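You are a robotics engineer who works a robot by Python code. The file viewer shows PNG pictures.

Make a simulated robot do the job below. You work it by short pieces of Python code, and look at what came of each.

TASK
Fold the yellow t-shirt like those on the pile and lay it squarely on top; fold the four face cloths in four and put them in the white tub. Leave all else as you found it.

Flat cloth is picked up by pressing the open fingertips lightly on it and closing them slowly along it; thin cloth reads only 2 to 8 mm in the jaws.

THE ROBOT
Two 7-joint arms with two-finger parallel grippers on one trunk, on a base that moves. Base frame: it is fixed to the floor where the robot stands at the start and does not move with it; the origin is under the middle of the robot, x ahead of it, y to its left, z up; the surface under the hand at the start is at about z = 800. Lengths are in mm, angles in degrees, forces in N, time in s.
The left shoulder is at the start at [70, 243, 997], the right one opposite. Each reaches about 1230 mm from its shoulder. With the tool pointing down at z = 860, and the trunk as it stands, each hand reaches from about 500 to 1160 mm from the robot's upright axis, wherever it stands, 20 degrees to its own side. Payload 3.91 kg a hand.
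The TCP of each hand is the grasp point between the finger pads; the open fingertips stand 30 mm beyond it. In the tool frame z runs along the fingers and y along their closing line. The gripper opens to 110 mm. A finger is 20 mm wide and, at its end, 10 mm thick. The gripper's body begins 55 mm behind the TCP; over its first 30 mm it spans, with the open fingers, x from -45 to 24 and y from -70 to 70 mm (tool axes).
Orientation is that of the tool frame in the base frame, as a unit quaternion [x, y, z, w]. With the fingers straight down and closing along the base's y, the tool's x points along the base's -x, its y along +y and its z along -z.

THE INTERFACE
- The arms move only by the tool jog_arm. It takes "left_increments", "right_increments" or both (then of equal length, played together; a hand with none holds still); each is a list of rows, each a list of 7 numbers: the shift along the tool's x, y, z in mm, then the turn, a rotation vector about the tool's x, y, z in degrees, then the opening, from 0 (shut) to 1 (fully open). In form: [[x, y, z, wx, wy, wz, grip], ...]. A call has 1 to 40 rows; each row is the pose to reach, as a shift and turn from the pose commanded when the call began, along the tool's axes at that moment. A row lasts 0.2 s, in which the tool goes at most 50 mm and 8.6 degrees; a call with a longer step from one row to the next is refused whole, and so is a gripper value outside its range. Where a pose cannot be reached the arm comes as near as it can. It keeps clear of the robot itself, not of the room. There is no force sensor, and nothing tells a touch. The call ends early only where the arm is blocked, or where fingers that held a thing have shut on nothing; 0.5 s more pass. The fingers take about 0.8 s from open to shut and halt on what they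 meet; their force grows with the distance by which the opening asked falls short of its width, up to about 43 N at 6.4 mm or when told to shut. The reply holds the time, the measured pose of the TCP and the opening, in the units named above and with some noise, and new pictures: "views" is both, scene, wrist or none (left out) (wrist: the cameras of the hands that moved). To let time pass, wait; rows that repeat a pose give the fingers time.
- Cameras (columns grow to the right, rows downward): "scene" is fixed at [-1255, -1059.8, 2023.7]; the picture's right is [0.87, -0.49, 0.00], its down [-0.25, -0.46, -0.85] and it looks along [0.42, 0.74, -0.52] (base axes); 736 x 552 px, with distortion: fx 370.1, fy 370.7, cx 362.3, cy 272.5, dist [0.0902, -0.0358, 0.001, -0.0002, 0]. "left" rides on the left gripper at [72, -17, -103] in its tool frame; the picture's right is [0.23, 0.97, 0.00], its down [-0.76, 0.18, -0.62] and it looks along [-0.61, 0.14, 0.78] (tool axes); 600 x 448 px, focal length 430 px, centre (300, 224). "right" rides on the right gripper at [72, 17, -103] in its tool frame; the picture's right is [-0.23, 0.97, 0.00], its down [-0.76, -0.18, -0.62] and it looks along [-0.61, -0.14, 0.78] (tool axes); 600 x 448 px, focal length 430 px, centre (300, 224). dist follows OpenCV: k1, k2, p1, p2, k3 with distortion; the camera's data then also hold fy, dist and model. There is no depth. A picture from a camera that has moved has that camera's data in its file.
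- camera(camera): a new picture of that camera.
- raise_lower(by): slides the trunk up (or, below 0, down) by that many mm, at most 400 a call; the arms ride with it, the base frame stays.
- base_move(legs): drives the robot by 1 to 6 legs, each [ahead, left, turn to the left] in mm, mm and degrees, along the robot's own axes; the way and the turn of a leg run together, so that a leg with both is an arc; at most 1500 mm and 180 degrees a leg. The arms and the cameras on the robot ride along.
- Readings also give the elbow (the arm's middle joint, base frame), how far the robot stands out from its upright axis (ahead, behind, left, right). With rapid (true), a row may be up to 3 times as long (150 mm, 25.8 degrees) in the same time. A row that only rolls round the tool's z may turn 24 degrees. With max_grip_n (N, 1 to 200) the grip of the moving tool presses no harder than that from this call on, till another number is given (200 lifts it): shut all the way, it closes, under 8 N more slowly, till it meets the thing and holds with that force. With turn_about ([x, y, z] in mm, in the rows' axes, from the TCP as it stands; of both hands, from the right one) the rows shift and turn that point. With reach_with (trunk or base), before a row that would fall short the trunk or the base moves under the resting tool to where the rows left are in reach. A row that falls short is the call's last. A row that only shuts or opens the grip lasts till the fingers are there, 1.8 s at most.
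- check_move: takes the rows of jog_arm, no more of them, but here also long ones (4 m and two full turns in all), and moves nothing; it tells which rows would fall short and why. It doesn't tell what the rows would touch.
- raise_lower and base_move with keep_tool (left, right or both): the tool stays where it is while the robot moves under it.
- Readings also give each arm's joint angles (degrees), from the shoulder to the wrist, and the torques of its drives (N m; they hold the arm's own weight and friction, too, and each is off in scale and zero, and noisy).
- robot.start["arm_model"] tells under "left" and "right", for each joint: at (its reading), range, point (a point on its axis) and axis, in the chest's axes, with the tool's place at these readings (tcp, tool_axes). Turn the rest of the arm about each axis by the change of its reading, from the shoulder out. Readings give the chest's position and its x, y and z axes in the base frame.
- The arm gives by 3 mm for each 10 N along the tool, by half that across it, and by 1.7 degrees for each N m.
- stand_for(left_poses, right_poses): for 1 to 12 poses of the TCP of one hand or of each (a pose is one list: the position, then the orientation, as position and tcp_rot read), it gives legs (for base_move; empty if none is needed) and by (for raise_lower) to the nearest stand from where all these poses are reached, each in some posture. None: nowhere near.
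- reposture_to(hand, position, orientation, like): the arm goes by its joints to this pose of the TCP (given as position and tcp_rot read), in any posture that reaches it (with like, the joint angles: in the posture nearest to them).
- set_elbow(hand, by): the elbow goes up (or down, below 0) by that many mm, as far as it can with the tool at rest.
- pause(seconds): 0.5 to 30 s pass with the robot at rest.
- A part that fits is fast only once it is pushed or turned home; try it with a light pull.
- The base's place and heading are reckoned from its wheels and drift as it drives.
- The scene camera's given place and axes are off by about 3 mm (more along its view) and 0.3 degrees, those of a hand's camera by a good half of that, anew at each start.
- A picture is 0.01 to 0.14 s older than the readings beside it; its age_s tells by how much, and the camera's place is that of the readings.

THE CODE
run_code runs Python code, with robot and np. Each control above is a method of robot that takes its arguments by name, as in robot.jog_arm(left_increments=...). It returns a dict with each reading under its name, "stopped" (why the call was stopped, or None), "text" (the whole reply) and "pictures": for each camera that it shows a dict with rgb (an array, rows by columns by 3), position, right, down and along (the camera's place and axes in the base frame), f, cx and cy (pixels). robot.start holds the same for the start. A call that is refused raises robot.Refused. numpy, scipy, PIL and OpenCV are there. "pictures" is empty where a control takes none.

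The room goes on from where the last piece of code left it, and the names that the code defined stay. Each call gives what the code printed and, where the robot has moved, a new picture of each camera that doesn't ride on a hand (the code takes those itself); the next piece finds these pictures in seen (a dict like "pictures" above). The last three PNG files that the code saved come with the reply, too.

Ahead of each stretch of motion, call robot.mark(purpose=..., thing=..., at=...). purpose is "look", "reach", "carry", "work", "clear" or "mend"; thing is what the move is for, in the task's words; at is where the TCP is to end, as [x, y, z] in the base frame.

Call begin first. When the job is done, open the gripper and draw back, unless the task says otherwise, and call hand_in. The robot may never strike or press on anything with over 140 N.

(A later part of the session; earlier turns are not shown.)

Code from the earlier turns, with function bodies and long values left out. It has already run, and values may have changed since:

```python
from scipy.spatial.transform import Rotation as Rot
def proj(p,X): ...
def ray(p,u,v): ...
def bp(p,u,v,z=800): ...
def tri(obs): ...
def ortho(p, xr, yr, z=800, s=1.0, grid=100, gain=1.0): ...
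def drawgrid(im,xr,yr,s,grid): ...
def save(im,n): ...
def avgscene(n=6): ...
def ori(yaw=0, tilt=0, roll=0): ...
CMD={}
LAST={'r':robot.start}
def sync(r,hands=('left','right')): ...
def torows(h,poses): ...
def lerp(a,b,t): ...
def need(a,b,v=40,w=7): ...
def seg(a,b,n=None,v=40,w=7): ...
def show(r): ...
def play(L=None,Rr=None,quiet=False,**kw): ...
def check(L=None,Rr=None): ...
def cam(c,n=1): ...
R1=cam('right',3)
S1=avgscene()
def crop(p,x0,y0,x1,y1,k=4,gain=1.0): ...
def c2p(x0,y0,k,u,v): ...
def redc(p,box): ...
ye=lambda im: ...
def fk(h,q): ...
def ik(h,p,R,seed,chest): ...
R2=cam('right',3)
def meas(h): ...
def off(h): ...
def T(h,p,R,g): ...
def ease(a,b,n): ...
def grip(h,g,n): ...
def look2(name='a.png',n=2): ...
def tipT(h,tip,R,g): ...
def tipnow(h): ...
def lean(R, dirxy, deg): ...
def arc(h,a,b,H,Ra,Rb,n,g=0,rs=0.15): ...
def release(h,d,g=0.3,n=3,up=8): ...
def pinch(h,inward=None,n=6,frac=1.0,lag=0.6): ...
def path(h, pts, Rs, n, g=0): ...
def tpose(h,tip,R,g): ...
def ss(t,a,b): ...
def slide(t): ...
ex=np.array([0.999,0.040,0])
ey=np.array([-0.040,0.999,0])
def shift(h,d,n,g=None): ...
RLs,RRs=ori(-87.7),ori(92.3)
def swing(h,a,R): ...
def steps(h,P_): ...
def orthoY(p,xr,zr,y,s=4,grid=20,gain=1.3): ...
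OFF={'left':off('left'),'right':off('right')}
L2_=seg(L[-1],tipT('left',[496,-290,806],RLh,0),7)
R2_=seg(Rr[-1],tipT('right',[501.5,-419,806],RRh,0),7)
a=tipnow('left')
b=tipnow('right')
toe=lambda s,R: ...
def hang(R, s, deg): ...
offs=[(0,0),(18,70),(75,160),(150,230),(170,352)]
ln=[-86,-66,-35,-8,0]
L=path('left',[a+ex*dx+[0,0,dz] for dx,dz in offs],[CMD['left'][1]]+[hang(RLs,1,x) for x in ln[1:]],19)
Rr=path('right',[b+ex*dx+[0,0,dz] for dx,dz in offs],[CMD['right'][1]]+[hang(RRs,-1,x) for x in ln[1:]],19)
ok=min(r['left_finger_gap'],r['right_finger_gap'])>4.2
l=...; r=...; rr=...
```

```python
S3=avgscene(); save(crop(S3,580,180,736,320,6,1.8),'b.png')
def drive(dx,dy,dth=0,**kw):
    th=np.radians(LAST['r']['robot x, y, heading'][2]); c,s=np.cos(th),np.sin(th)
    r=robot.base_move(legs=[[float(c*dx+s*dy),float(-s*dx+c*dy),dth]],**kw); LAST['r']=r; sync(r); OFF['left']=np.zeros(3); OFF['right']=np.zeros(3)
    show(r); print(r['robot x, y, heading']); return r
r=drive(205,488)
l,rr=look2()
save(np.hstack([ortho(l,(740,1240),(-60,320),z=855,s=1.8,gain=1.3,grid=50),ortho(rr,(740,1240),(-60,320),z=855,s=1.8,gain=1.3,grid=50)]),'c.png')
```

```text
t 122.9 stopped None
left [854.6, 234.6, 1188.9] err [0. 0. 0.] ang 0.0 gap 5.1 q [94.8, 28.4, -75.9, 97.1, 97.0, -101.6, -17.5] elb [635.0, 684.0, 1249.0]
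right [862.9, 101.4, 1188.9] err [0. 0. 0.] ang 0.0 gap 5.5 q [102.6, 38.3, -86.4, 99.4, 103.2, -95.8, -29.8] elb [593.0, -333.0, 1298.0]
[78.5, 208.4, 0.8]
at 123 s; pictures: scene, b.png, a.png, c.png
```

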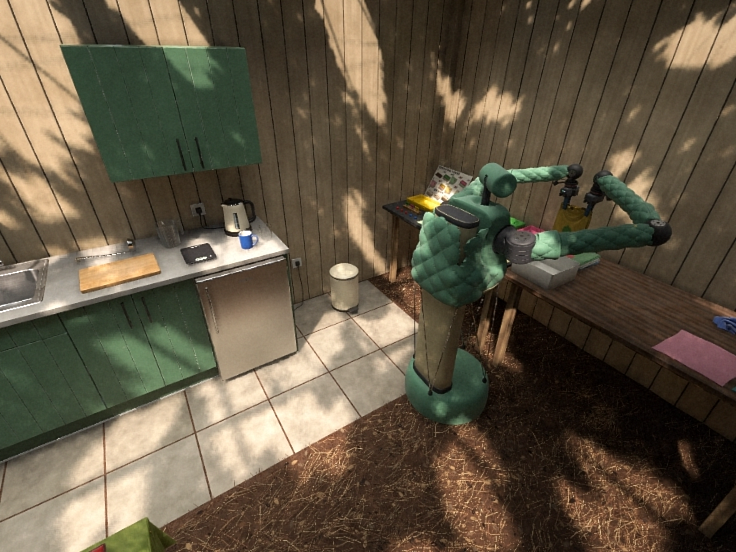

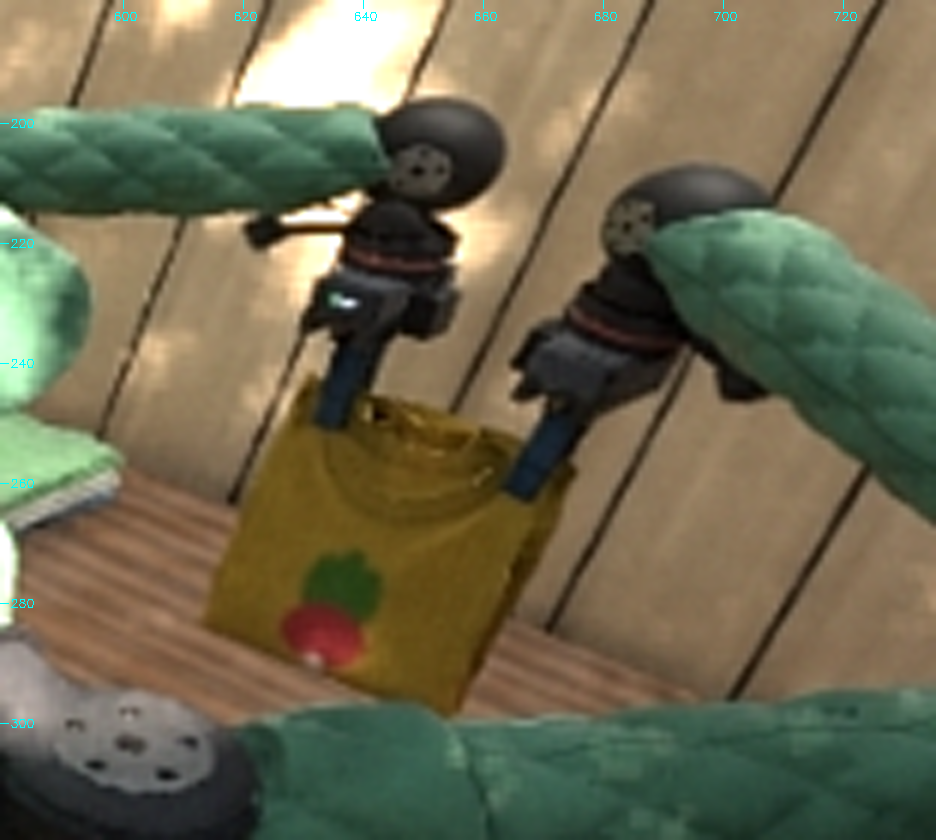

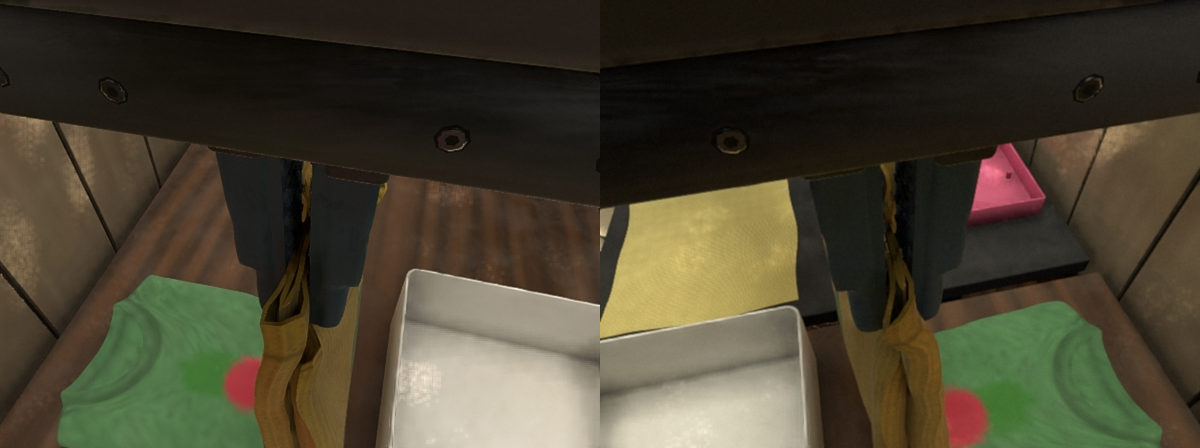

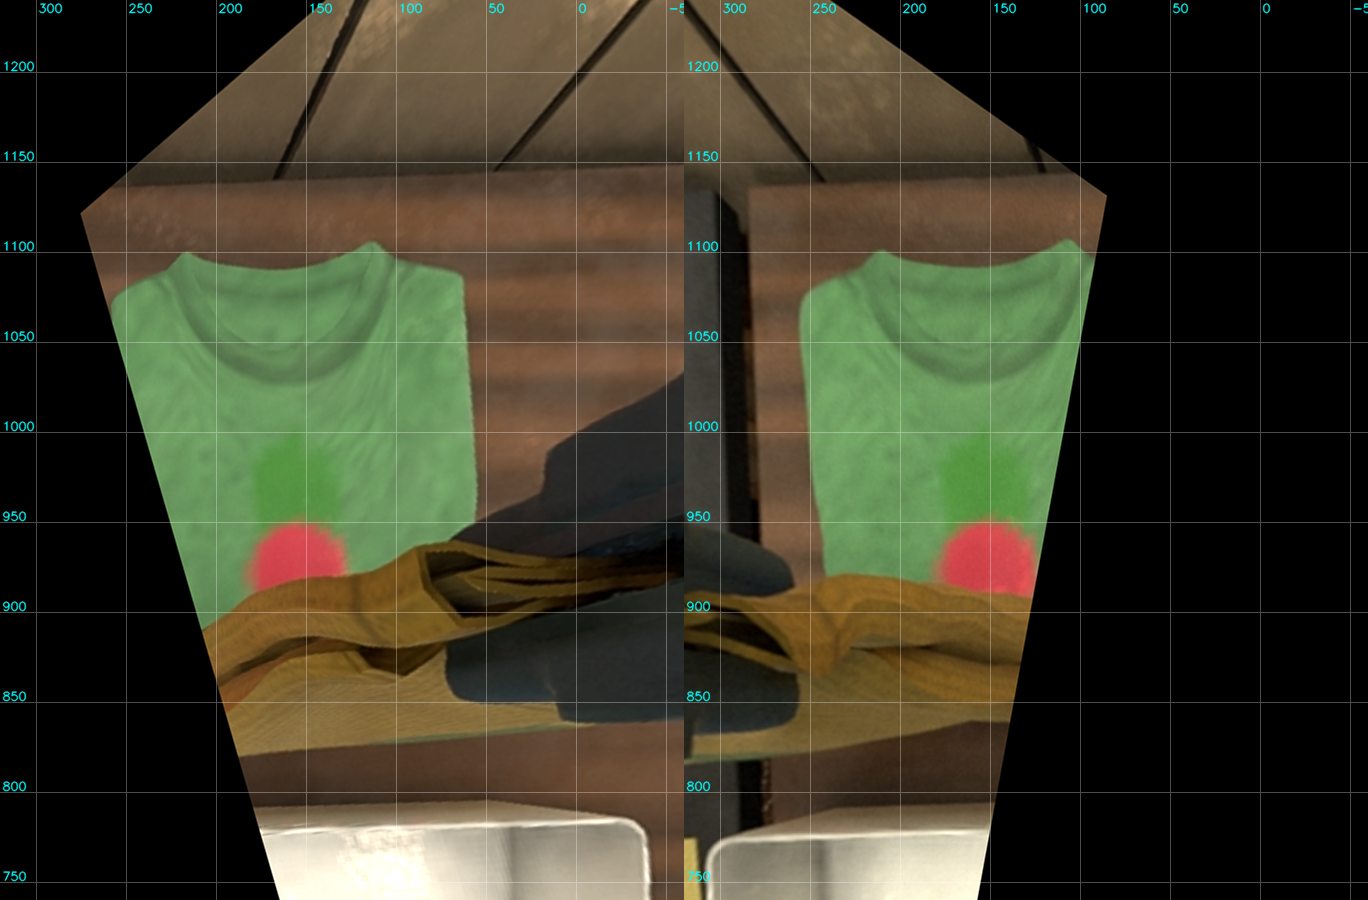

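```python
a=tipnow('left');b=tipnow('right'); m=(a+b)/2; print(a,b,m)
RLc,RRc=CMD['left'][1],CMD['right'][1]
ep=np.array([0.9988,0.049,0])
mid=[m,[868,152,1110],[876,150.5,1072],[935,153.5,1040],[998,156.5,985],[1046,159,922],[1069,160,874]]
ln=[0,0,0,6,11,12,12]
L=path('left',[np.array(q)+(a-m) for q in mid],[lean(RLc,ep,x) for x in ln],22)
Rr=path('right',[np.array(q)+(b-m) for q in mid],[lean(RRc,ep,x) for x in ln],22)
c=check(L,Rr); print([np.round(p[0]) for p in L])
if 'every row is in reach' in c:
    r=play(L[:15],Rr[:15]); l,rr=look2()
    S3=avgscene(); save(crop(S3,510,160,660,300,6,1.5),'b.png')
```

```text
[ 854.78152841  232.52658077 1158.97228742] [ 862.71847159  103.47341923 1158.97228742] [ 858.75        168.         1158.97228742]
every row is in reach
[array([ 857.,  227., 1173.]), array([ 860.,  222., 1157.]), array([ 864.,  219., 1141.]), array([ 867.,  218., 1123.]), array([ 870.,  217., 1107.]), array([ 878.,  217., 1095.]), array([ 893.,  218., 1087.]), array([ 911.,  219., 1080.]), array([ 929.,  220., 1073.]), array([ 944.,  221., 1063.]), array([ 958.,  221., 1052.]), array([ 971.,  222., 1041.]), array([ 984.,  223., 1029.]), array([ 997.,  223., 1017.]), array([1008.,  224., 1005.]), array([1020.,  224.,  991.]), array([1030.,  225.,  978.]), array([1040.,  226.,  964.]), array([1049.,  226.,  949.]), array([1057.,  226.,  935.]), array([1065.,  227.,  919.]), array([1071.,  227.,  903.])]
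t 127.6 stopped None
left [1010.2, 222.7, 1003.6] err [ 1.7 -1.1 -1. ] ang 0.2 gap 5.1 q [85.8, 17.5, -81.7, 67.1, 94.0, -98.2, -37.2] elb [672.0, 585.0, 1164.0]
right [1018.5, 90.1, 1003.2] err [ 1.7 -0.5 -1.4] ang 0.2 gap 5.5 q [91.4, 27.0, -91.9, 70.1, 101.6, -94.4, -48.7] elb [654.0, -239.0, 1208.0]
at 128 s; pictures: scene, a.png, b.png
```

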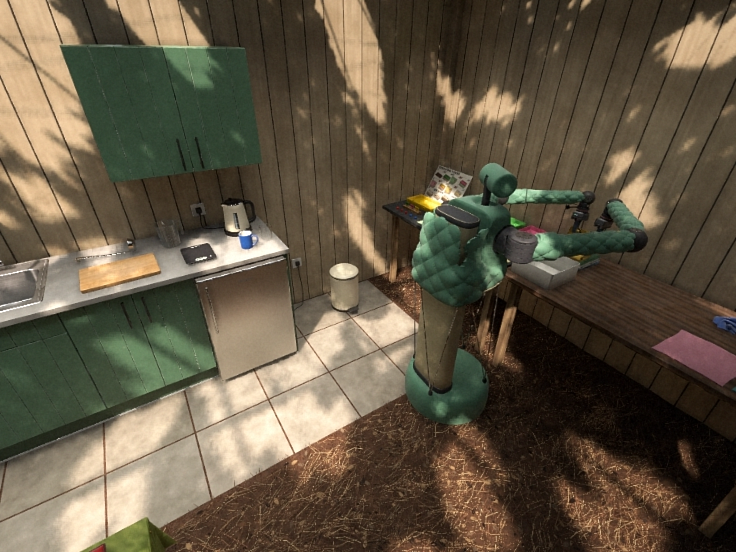

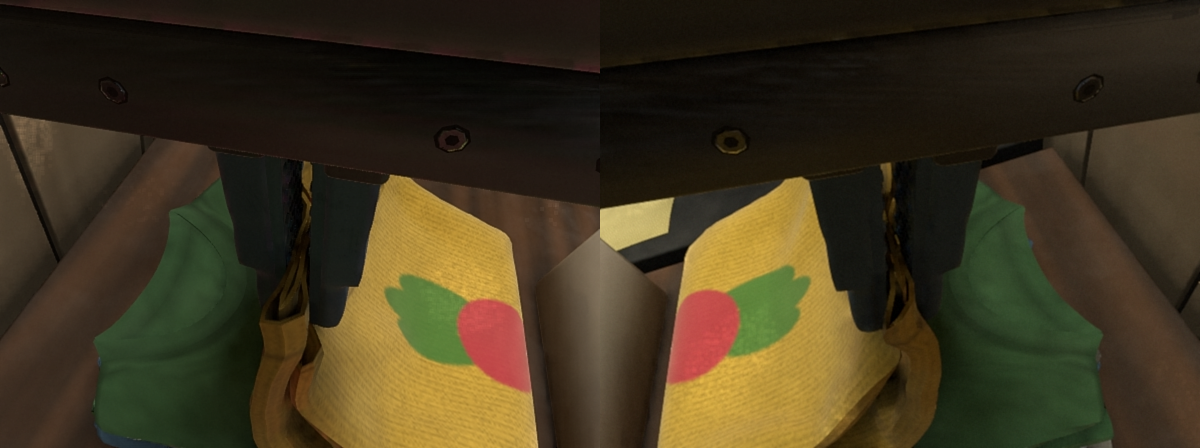

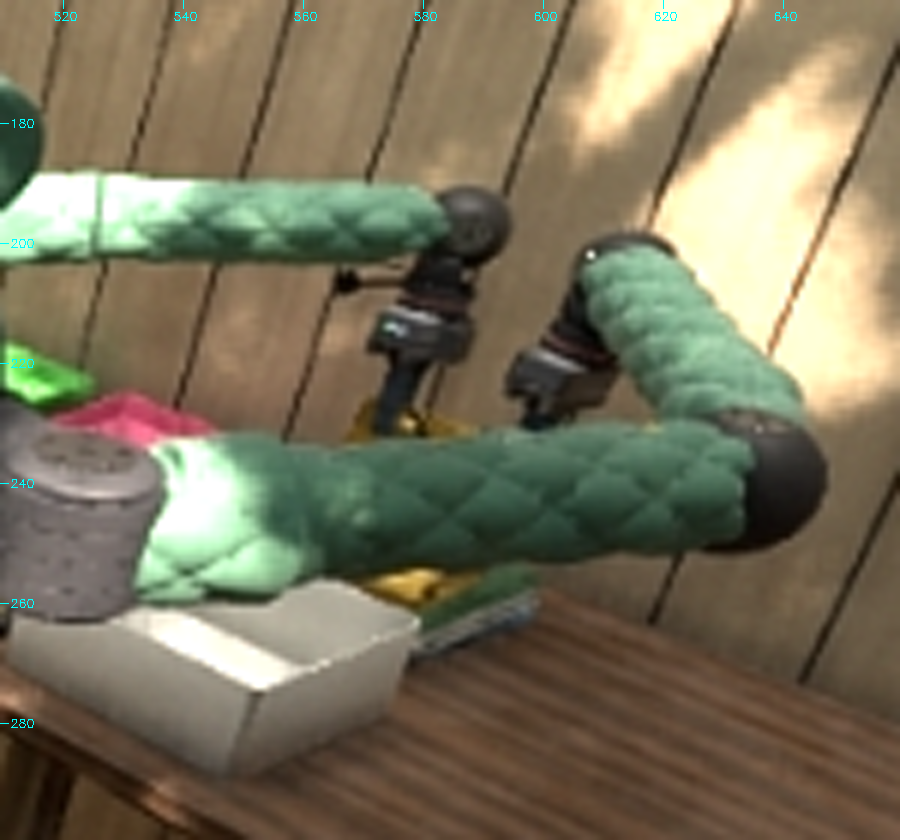

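```python
save(np.hstack([ortho(l,(780,1160),(0,300),z=850,s=2.3,gain=1.3,grid=20),ortho(rr,(780,1160),(0,300),z=850,s=2.3,gain=1.3,grid=20)]),'a.png')
save(np.hstack([ortho(l,(780,1160),(0,300),z=872,s=2.3,gain=1.3,grid=20),ortho(rr,(780,1160),(0,300),z=872,s=2.3,gain=1.3,grid=20)]),'c.png')
def rp(u,v): return 599-u%600,447-v
print(tri([(l,*rp(97,341)),(rr,*rp(1023,207))])); print(tri([(l,*rp(171,211)),(rr,*rp(1101,333))]))
print(tri([(l,*rp(386,289)),(rr,*rp(810,279))]))
```

```text
(array([1104.07907879,  216.42520239,  848.2752152 ]), [array([1.3, 0.6]), array([ 1. , -0.6])])
(array([1111.09721368,  109.38046087,  848.17191371]), [array([0.5, 0.3]), array([ 0.7, -0.3])])
(array([957.9310624 , 156.69002919, 910.72548651]), [array([0.9, 0.1]), array([ 0.8, -0.1])])
at 128 s; pictures: a.png, c.png
```

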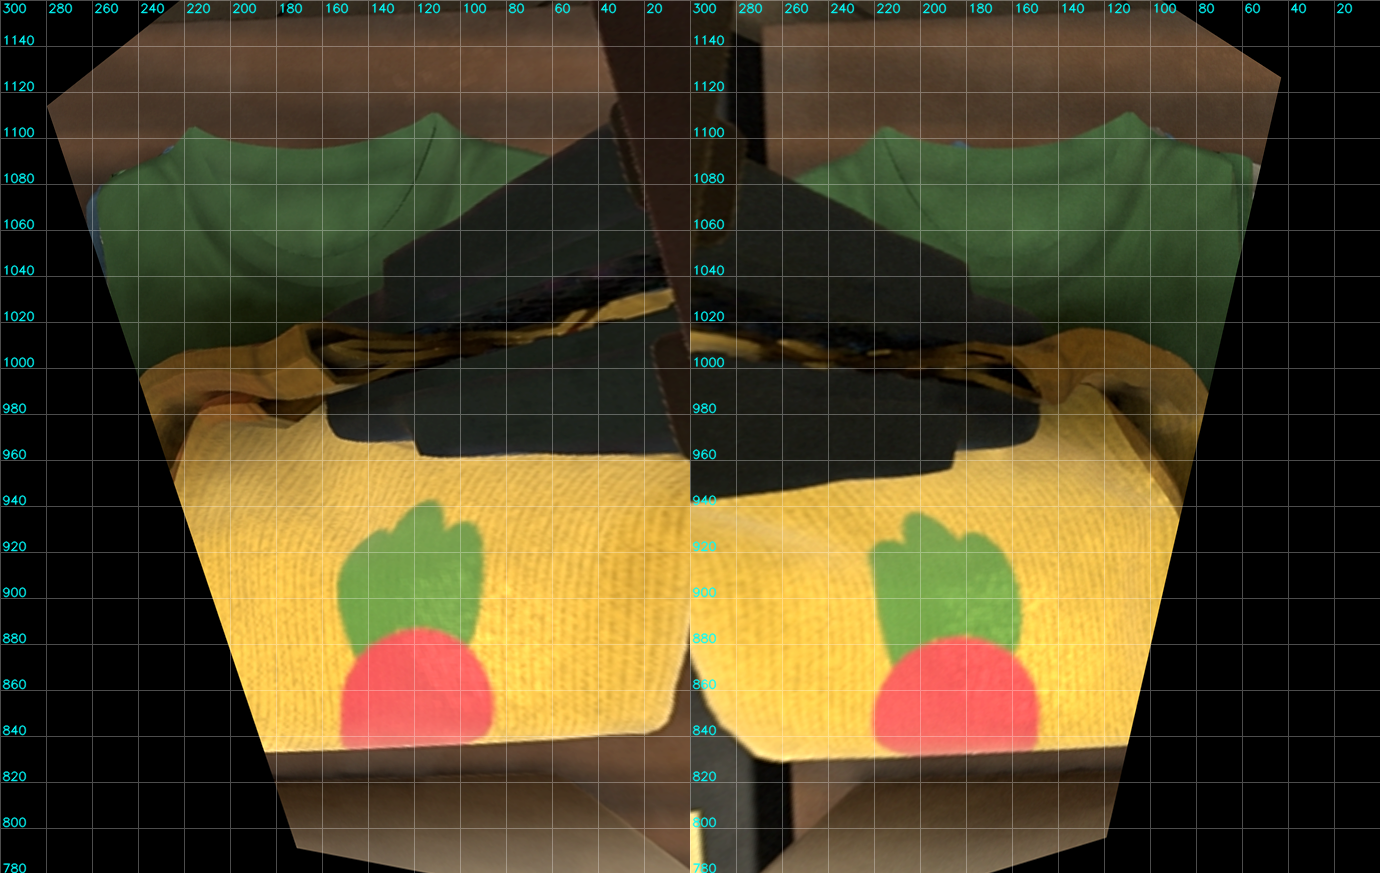

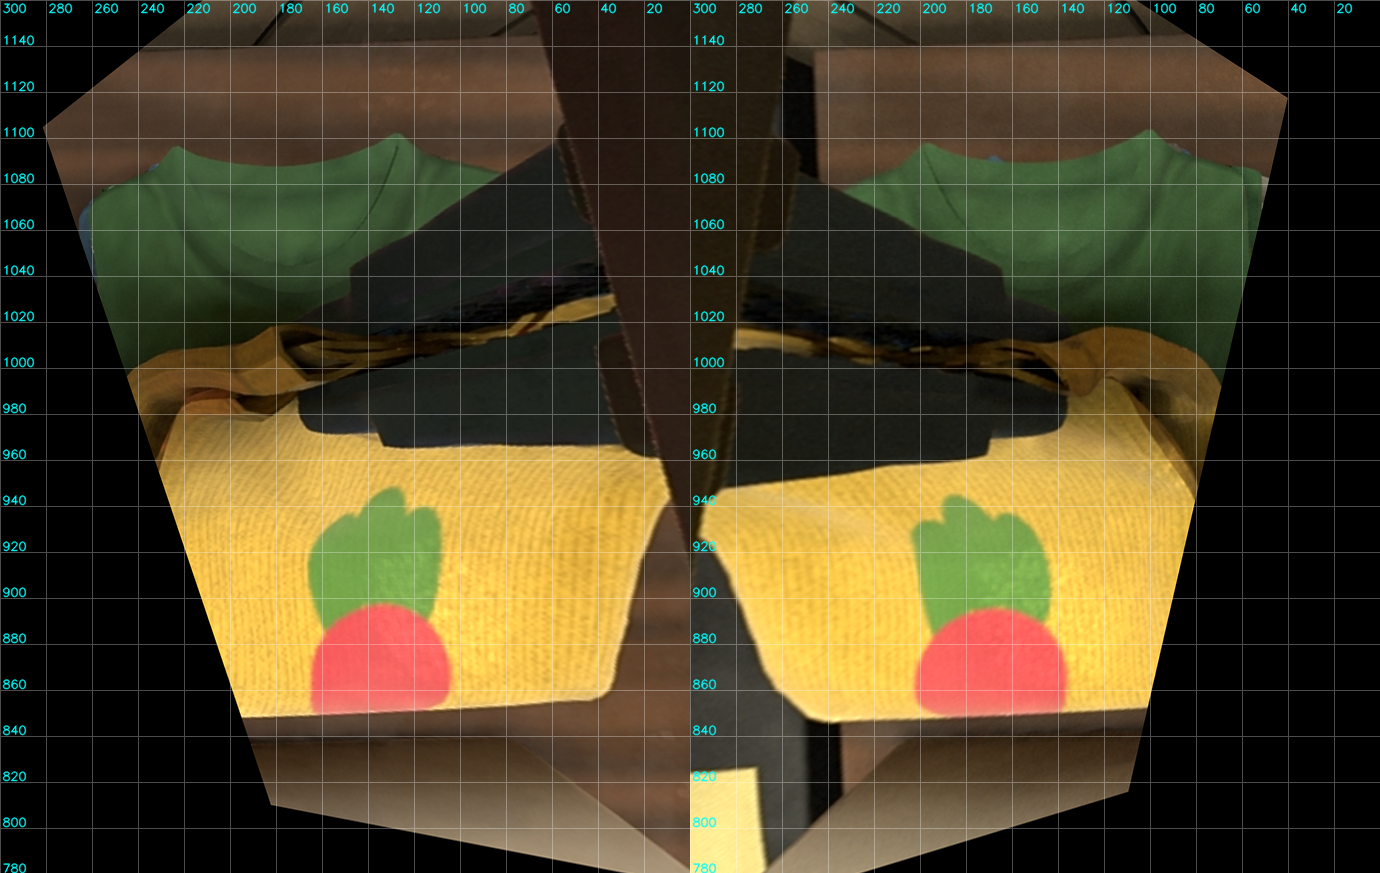

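```python
adj=lambda P_,d:[[p+np.array(d)*min(1,(i+1)/4),R,g] for i,(p,R,g) in enumerate(P_)]
r=play(adj(L[15:],[-2,2,1]),adj(Rr[15:],[-2,1.5,1.4])); l,rr=look2(); print(tipnow('left'),tipnow('right'))
S3=avgscene(); save(crop(S3,510,160,660,300,6,1.5),'b.png')
```

```text
t 134.1 stopped None
left [1070.2, 227.9, 906.7] err [ 1.1 -1.   2.4] ang 0.3 gap 5.3 q [81.6, 10.8, -83.5, 50.0, 90.8, -94.1, -48.4] elb [680.0, 524.0, 1125.0]
right [1078.3, 94.3, 906.1] err [ 0.9 -0.9  1.4] ang 0.4 gap 5.7 q [85.9, 19.0, -93.6, 52.8, 99.5, -91.6, -58.6] elb [677.0, -168.0, 1159.0]
[1064.27083817  225.54018867  877.38658446] [1071.75930128   96.16618041  876.88122811]
at 135 s; pictures: scene, a.png, b.png
```

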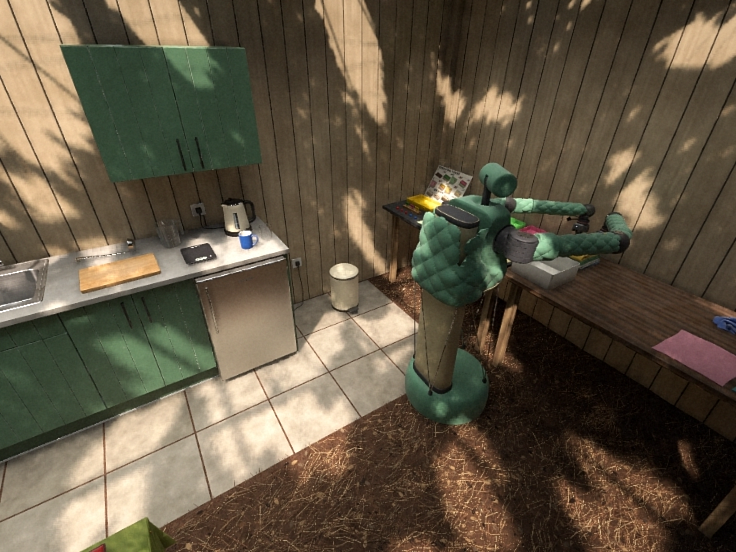

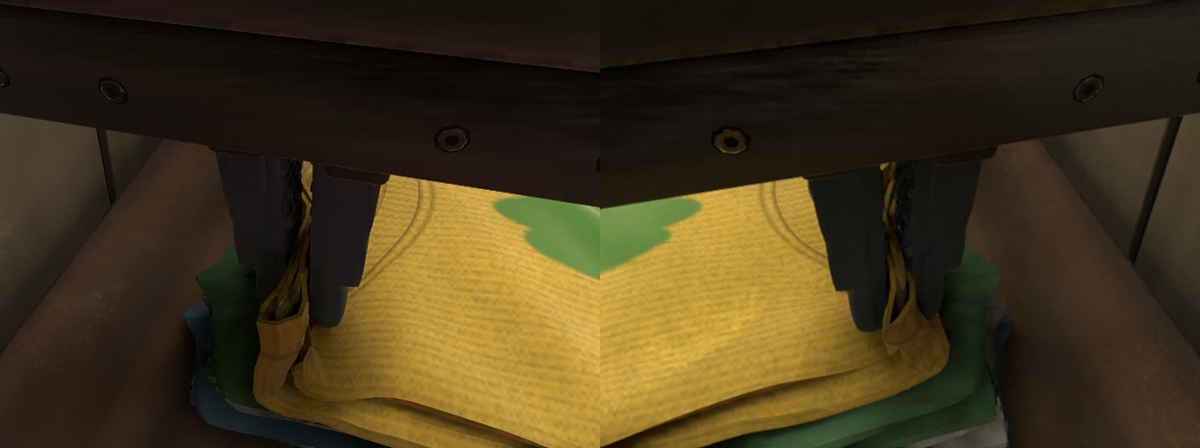

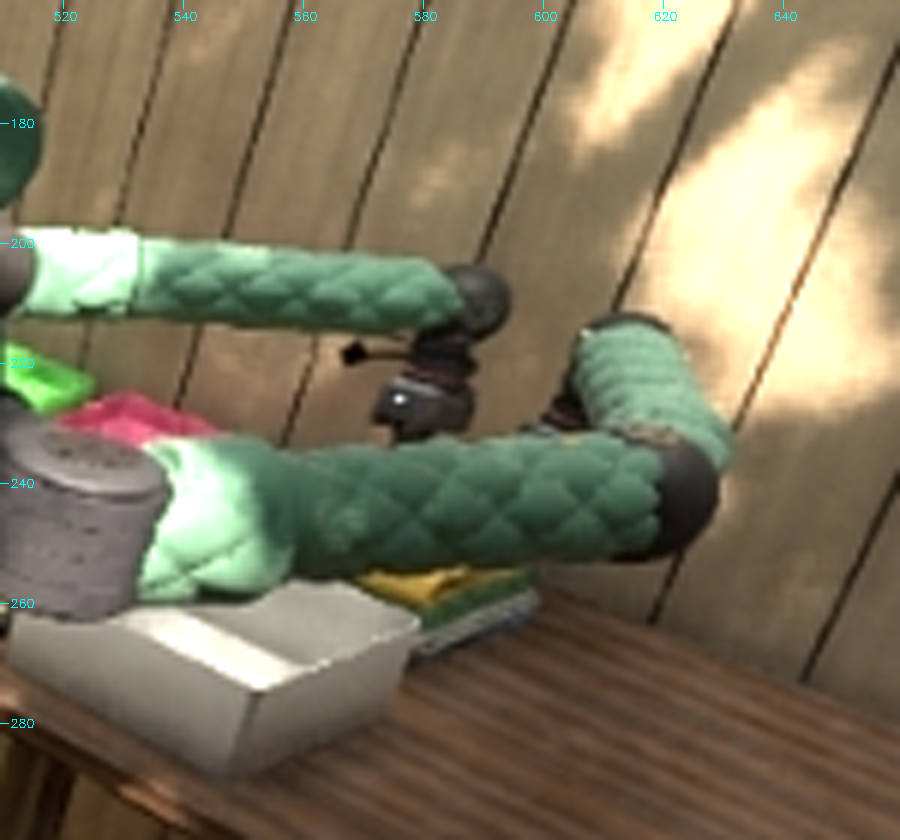

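```python
robot.mark(purpose='clear',thing='folded yellow t-shirt',at=[1095,225,912])
OFF={'left':off('left')*[1,1,0],'right':off('right')*[1,1,0]}
a=tipnow('left');b=tipnow('right')
L=seg(CMD['left'],tipT('left',a+ep*26+[0,0,3],RLc,58/110),6); Rr=seg(CMD['right'],tipT('right',b+ep*26+[0,0,3],RRc,58/110),6)
c=check(L,Rr)
r=play(L+[L[-1]],Rr+[Rr[-1]]); l,rr=look2()
```

```text
every row is in reach
t 137.2 stopped None
left [1089.7, 230.3, 910.7] err [0.8 0.4 0.4] ang 0.3 gap 57.8 q [82.1, 13.4, -84.2, 55.9, 84.0, -85.5, -45.4] elb [677.0, 548.0, 1129.0]
right [1097.7, 95.8, 910.4] err [ 0.7 -0.5  0.6] ang 0.2 gap 57.8 q [86.5, 21.8, -93.5, 59.0, 92.5, -81.5, -55.2] elb [670.0, -193.0, 1165.0]
at 137 s; pictures: scene, a.png
```

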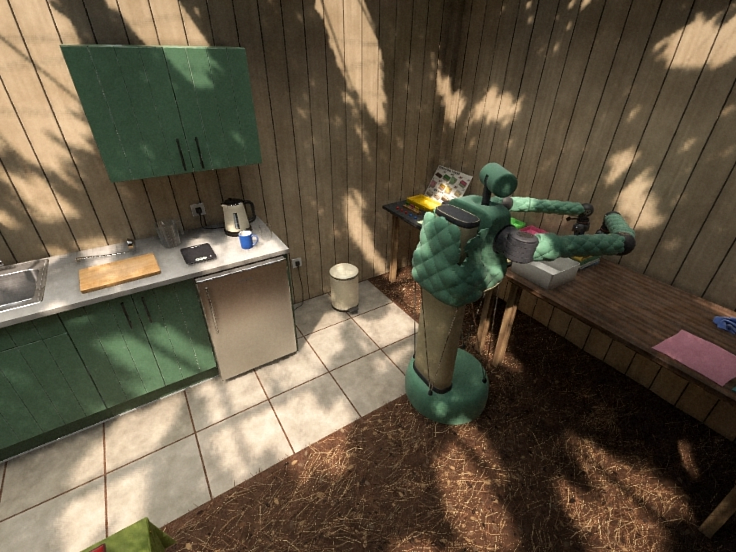

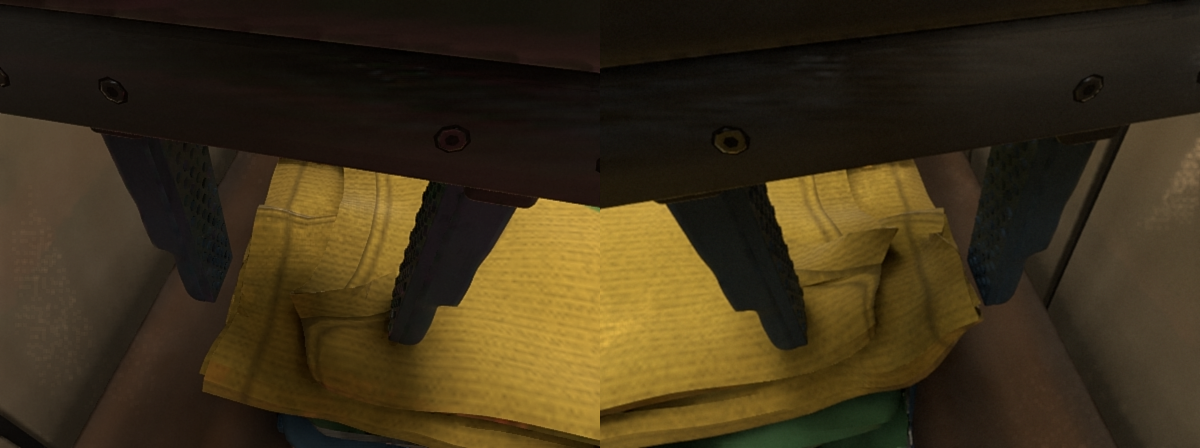

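```python
L=seg(CMD['left'],[CMD['left'][0]+[0,0,50],CMD['left'][1],0.7],2); Rr=seg(CMD['right'],[CMD['right'][0]+[0,0,50],CMD['right'][1],0.7],2)
L+=seg(L[-1],[np.array([900,260,1130.]),ori(-40,5),1],8); Rr+=seg(Rr[-1],[np.array([900,30,1130.]),ori(45,5),1],8)
c=check(L,Rr)
r=play(L,Rr); l,rr=look2(n=3)
save(np.hstack([ortho(l,(800,1180),(0,300),z=870,s=2.3,gain=1.2,grid=20),ortho(rr,(800,1180),(0,300),z=870,s=2.3,gain=1.2,grid=20)]),'c.png')
S3=avgscene(); save(crop(S3,510,200,660,300,8,1.5),'b.png')
```

```text
every row is in reach
t 140.4 stopped None
left [899.4, 259.5, 1132.0] err [-0.6 -0.5  2. ] ang 0.2 gap 109.6 q [96.8, 27.3, -85.3, 90.1, 97.5, -102.1, 22.9] elb [639.0, 673.0, 1259.0]
right [898.9, 29.2, 1131.4] err [-1.1 -0.8  1.4] ang 0.2 gap 110.0 q [102.9, 40.1, -93.9, 95.0, 100.4, -98.2, 10.7] elb [584.0, -348.0, 1293.0]
at 140 s; pictures: scene, a.png, c.png, b.png
```

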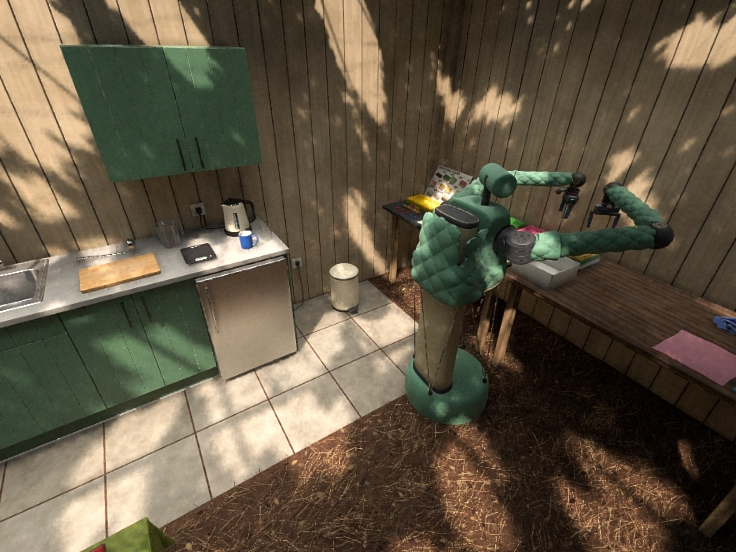

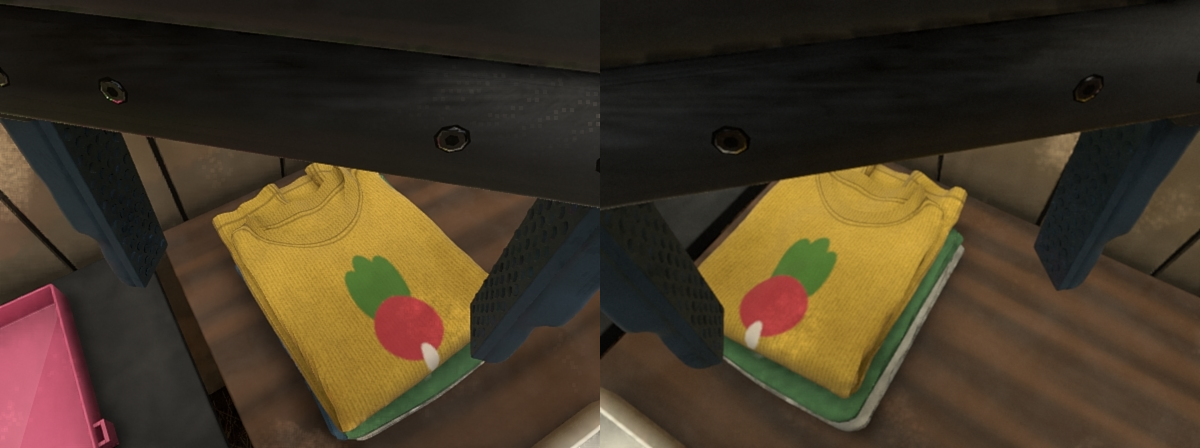

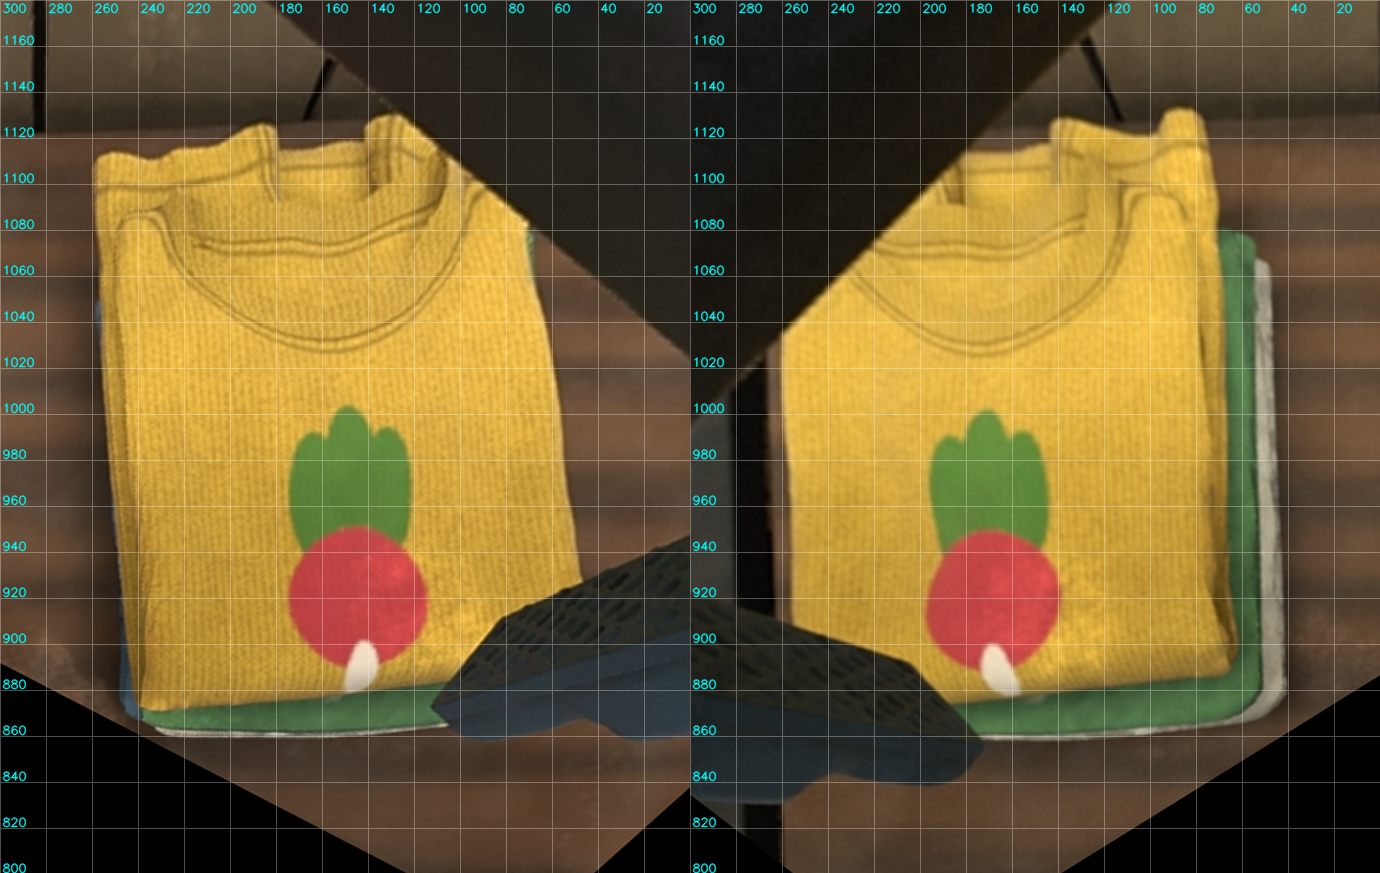

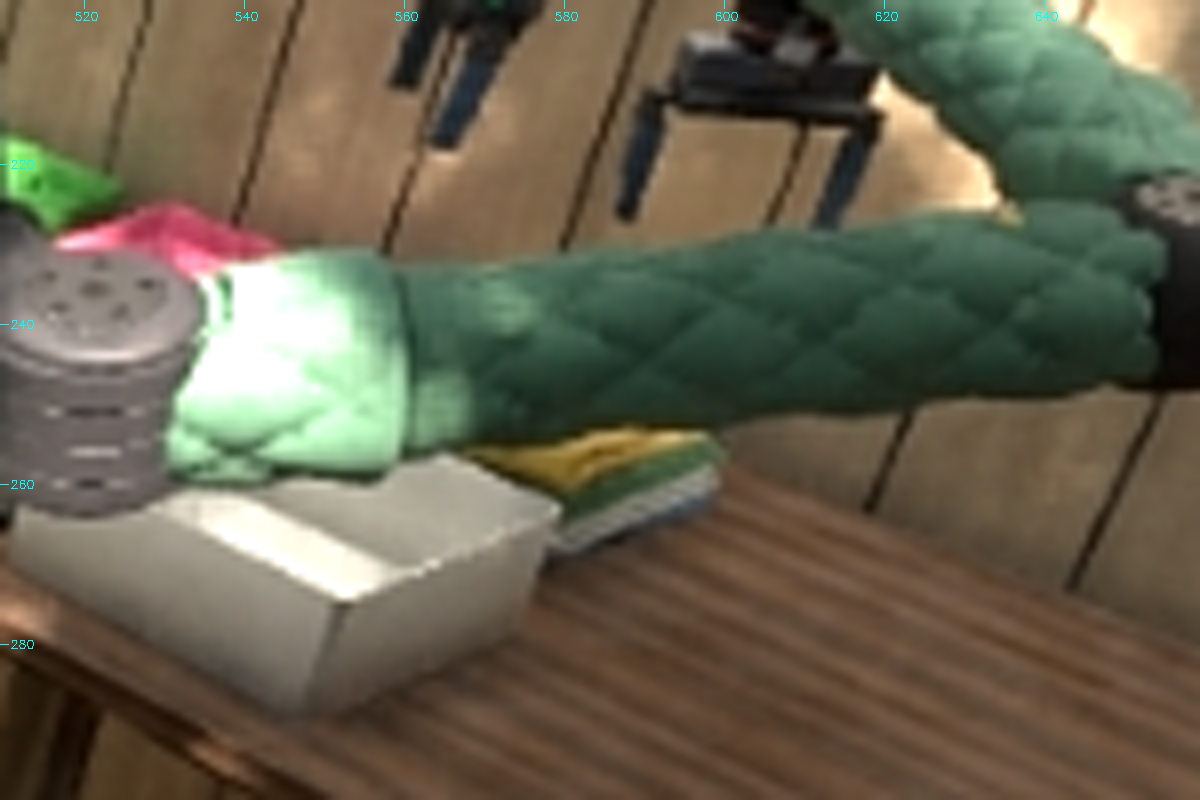

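```python
robot.mark(purpose='reach',thing='pink face cloth',at=[690,-555,833])
r=drive(0,-730)
l,rr=look2(n=3)
save(np.hstack([ortho(l,(850,1250),(-850,-450),z=805,s=1.8,gain=1.3,grid=50),ortho(rr,(850,1250),(-850,-450),z=805,s=1.8,gain=1.3,grid=50)]),'c.png')
```

```text
t 144.9 stopped None
left [899.9, -467.1, 1131.7] err [0. 0. 0.] ang 0.0 gap 109.6 q [96.8, 27.4, -85.2, 90.2, 97.5, -102.1, 22.9] elb [640.0, -54.0, 1259.0]
right [899.0, -697.3, 1131.2] err [0. 0. 0.] ang 0.0 gap 110.0 q [102.9, 40.0, -93.8, 95.0, 100.5, -98.2, 10.7] elb [583.0, -1074.0, 1293.0]
[84.9, -517.7, 0.5]
at 145 s; pictures: scene, a.png, c.png
```

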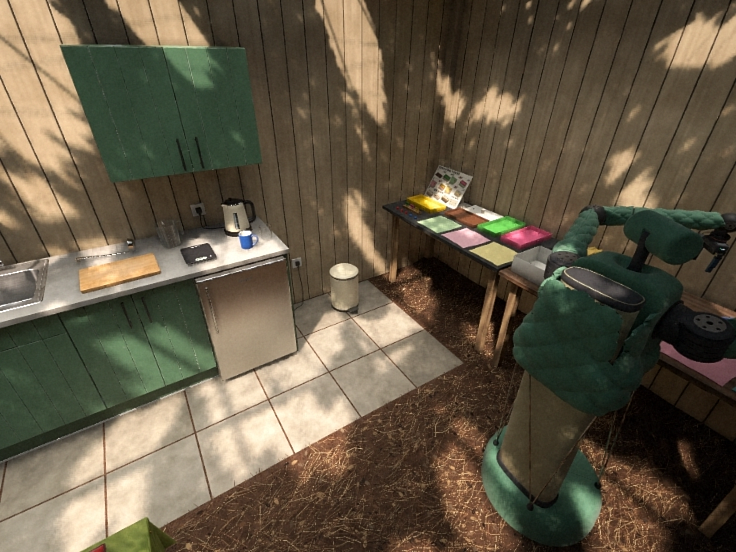

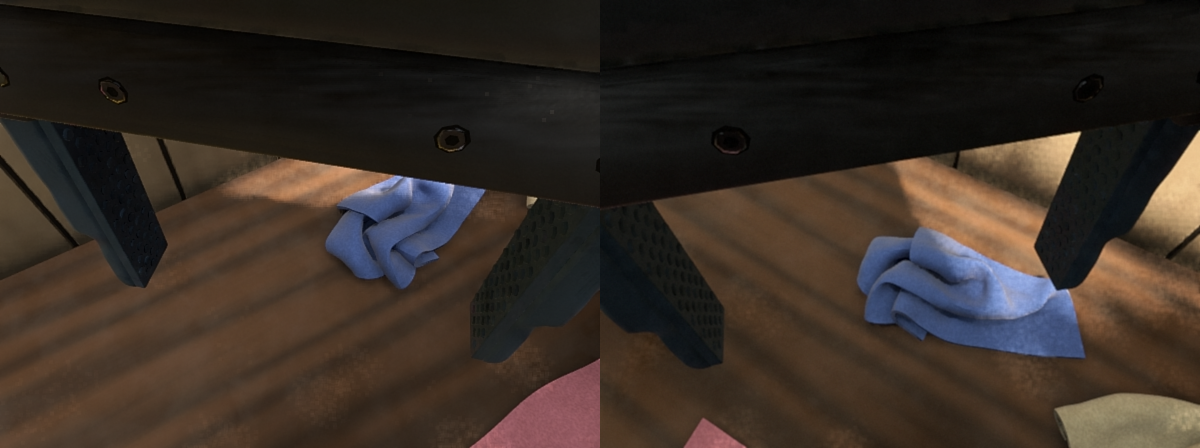

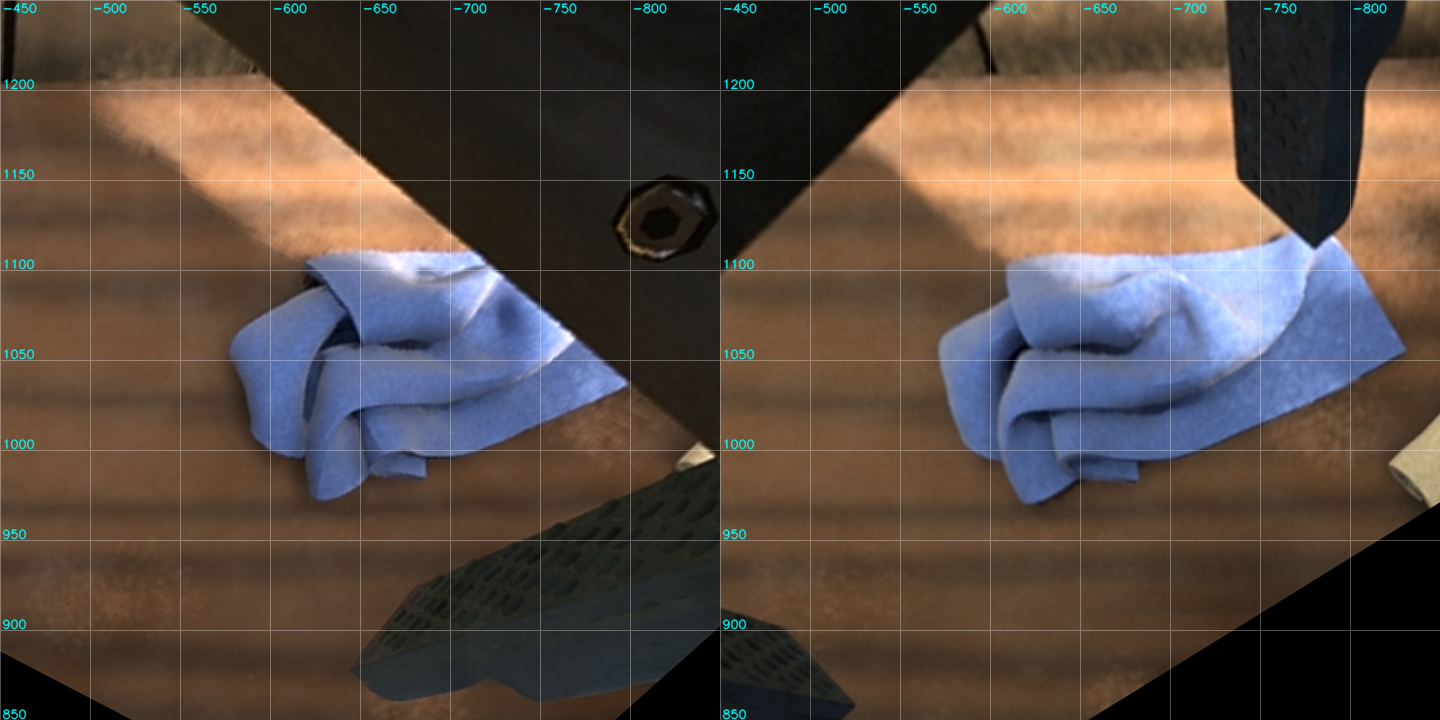

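```python
n=8
L=seg(CMD['left'],T('left',[692,-535,1020],ori(-88),0.45),n); Rr=seg(CMD['right'],T('right',[696,-825,1020],ori(92),0.45),n)
c=check(L,Rr)
r=play(L,Rr); l,rr=look2(n=3)
save(np.hstack([ortho(l,(520,880),(-860,-500),z=803,s=2,gain=1.3,grid=20),ortho(rr,(520,880),(-860,-500),z=803,s=2,gain=1.3,grid=20)]),'c.png')
```

```text
every row is in reach
t 147.7 stopped None
left [692.8, -537.4, 1018.0] err [ 0.8 -2.4 -2. ] ang 0.2 gap 49.2 q [88.5, 29.4, -86.5, 118.9, 89.7, -92.8, 0.9] elb [636.0, -36.0, 1188.0]
right [696.1, -827.4, 1018.7] err [ 0.1 -2.4 -1.3] ang 0.3 gap 49.0 q [95.8, 66.8, -94.5, 126.5, 91.6, -88.9, -32.0] elb [403.0, -1239.0, 1220.0]
at 148 s; pictures: scene, a.png, c.png
```

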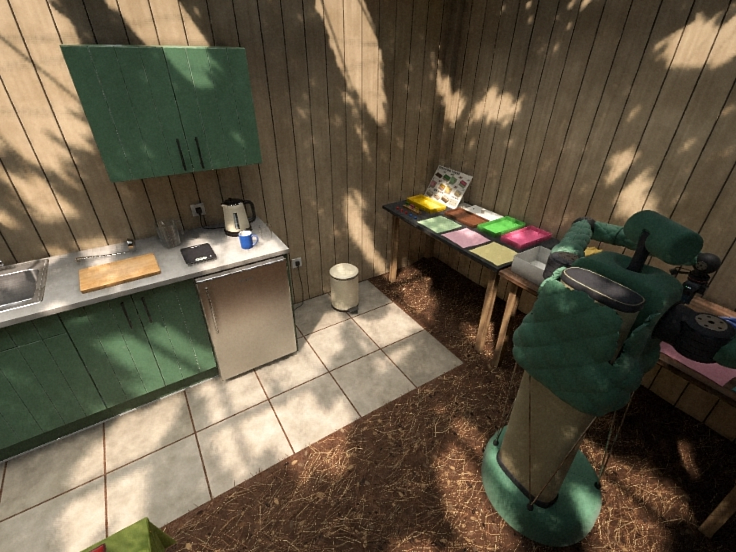

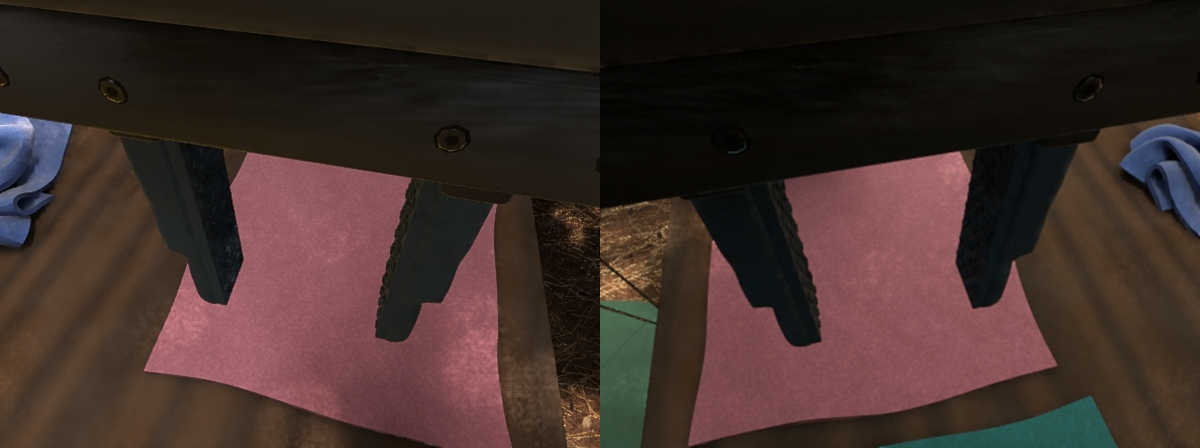

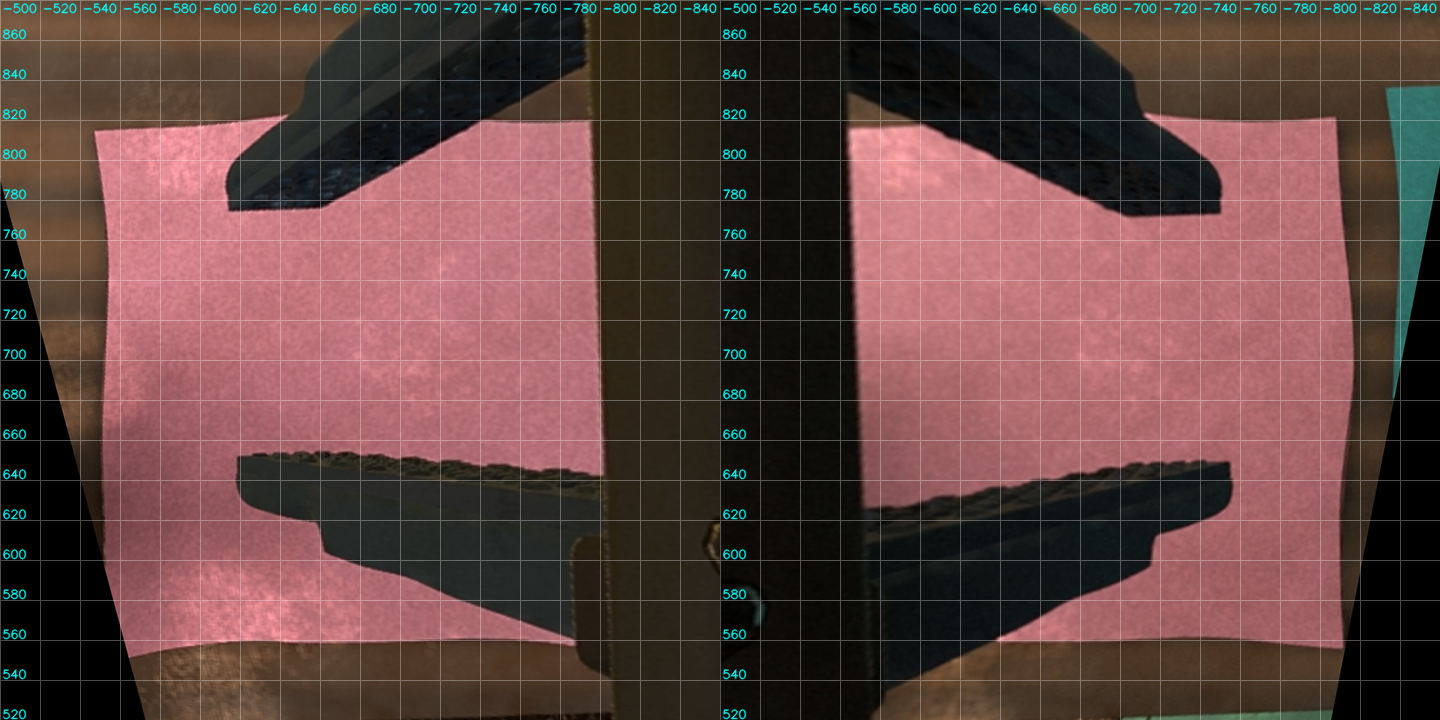

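```python
OFF={'left':off('left'),'right':off('right')}
RLp,RRp=ori(-88.7),ori(91.3)
L=ease(CMD['left'],T('left',[685,-573,829.5],RLp,0.42),8); Rr=ease(CMD['right'],T('right',[690,-794,829],RRp,0.42),8)
c=check(L,Rr)
r=play(L,Rr); l0,r0=look2('b.png')
r=play(pinch('left',None,n=7,lag=0),pinch('right',None,n=7,lag=0)); l,rr=look2()
```

```text
every row is in reach
t 149.7 stopped None
left [685.6, -572.4, 833.6] err [ 1.4 -1.8  2.1] ang 0.3 gap 46.2 q [78.0, 24.9, -96.4, 114.0, 74.9, -84.1, 1.6] elb [641.0, -75.0, 1089.0]
right [690.7, -794.0, 832.6] err [ 0.8 -2.4  2.3] ang 0.3 gap 46.0 q [83.4, 61.4, -103.1, 123.7, 76.1, -76.0, -26.7] elb [444.0, -1213.0, 1156.0]
t 158.5 stopped None
left [686.2, -572.9, 833.6] err [ 2.  -2.3  2.1] ang 0.4 gap 6.8 q [78.0, 24.8, -96.3, 114.0, 74.7, -84.2, 1.7] elb [641.0, -75.0, 1089.0]
right [691.2, -793.5, 832.8] err [ 1.3 -1.9  2.5] ang 0.4 gap 4.2 q [83.3, 61.6, -102.9, 123.8, 76.1, -75.9, -26.4] elb [444.0, -1214.0, 1155.0]
at 159 s; pictures: scene, b.png, a.png
```

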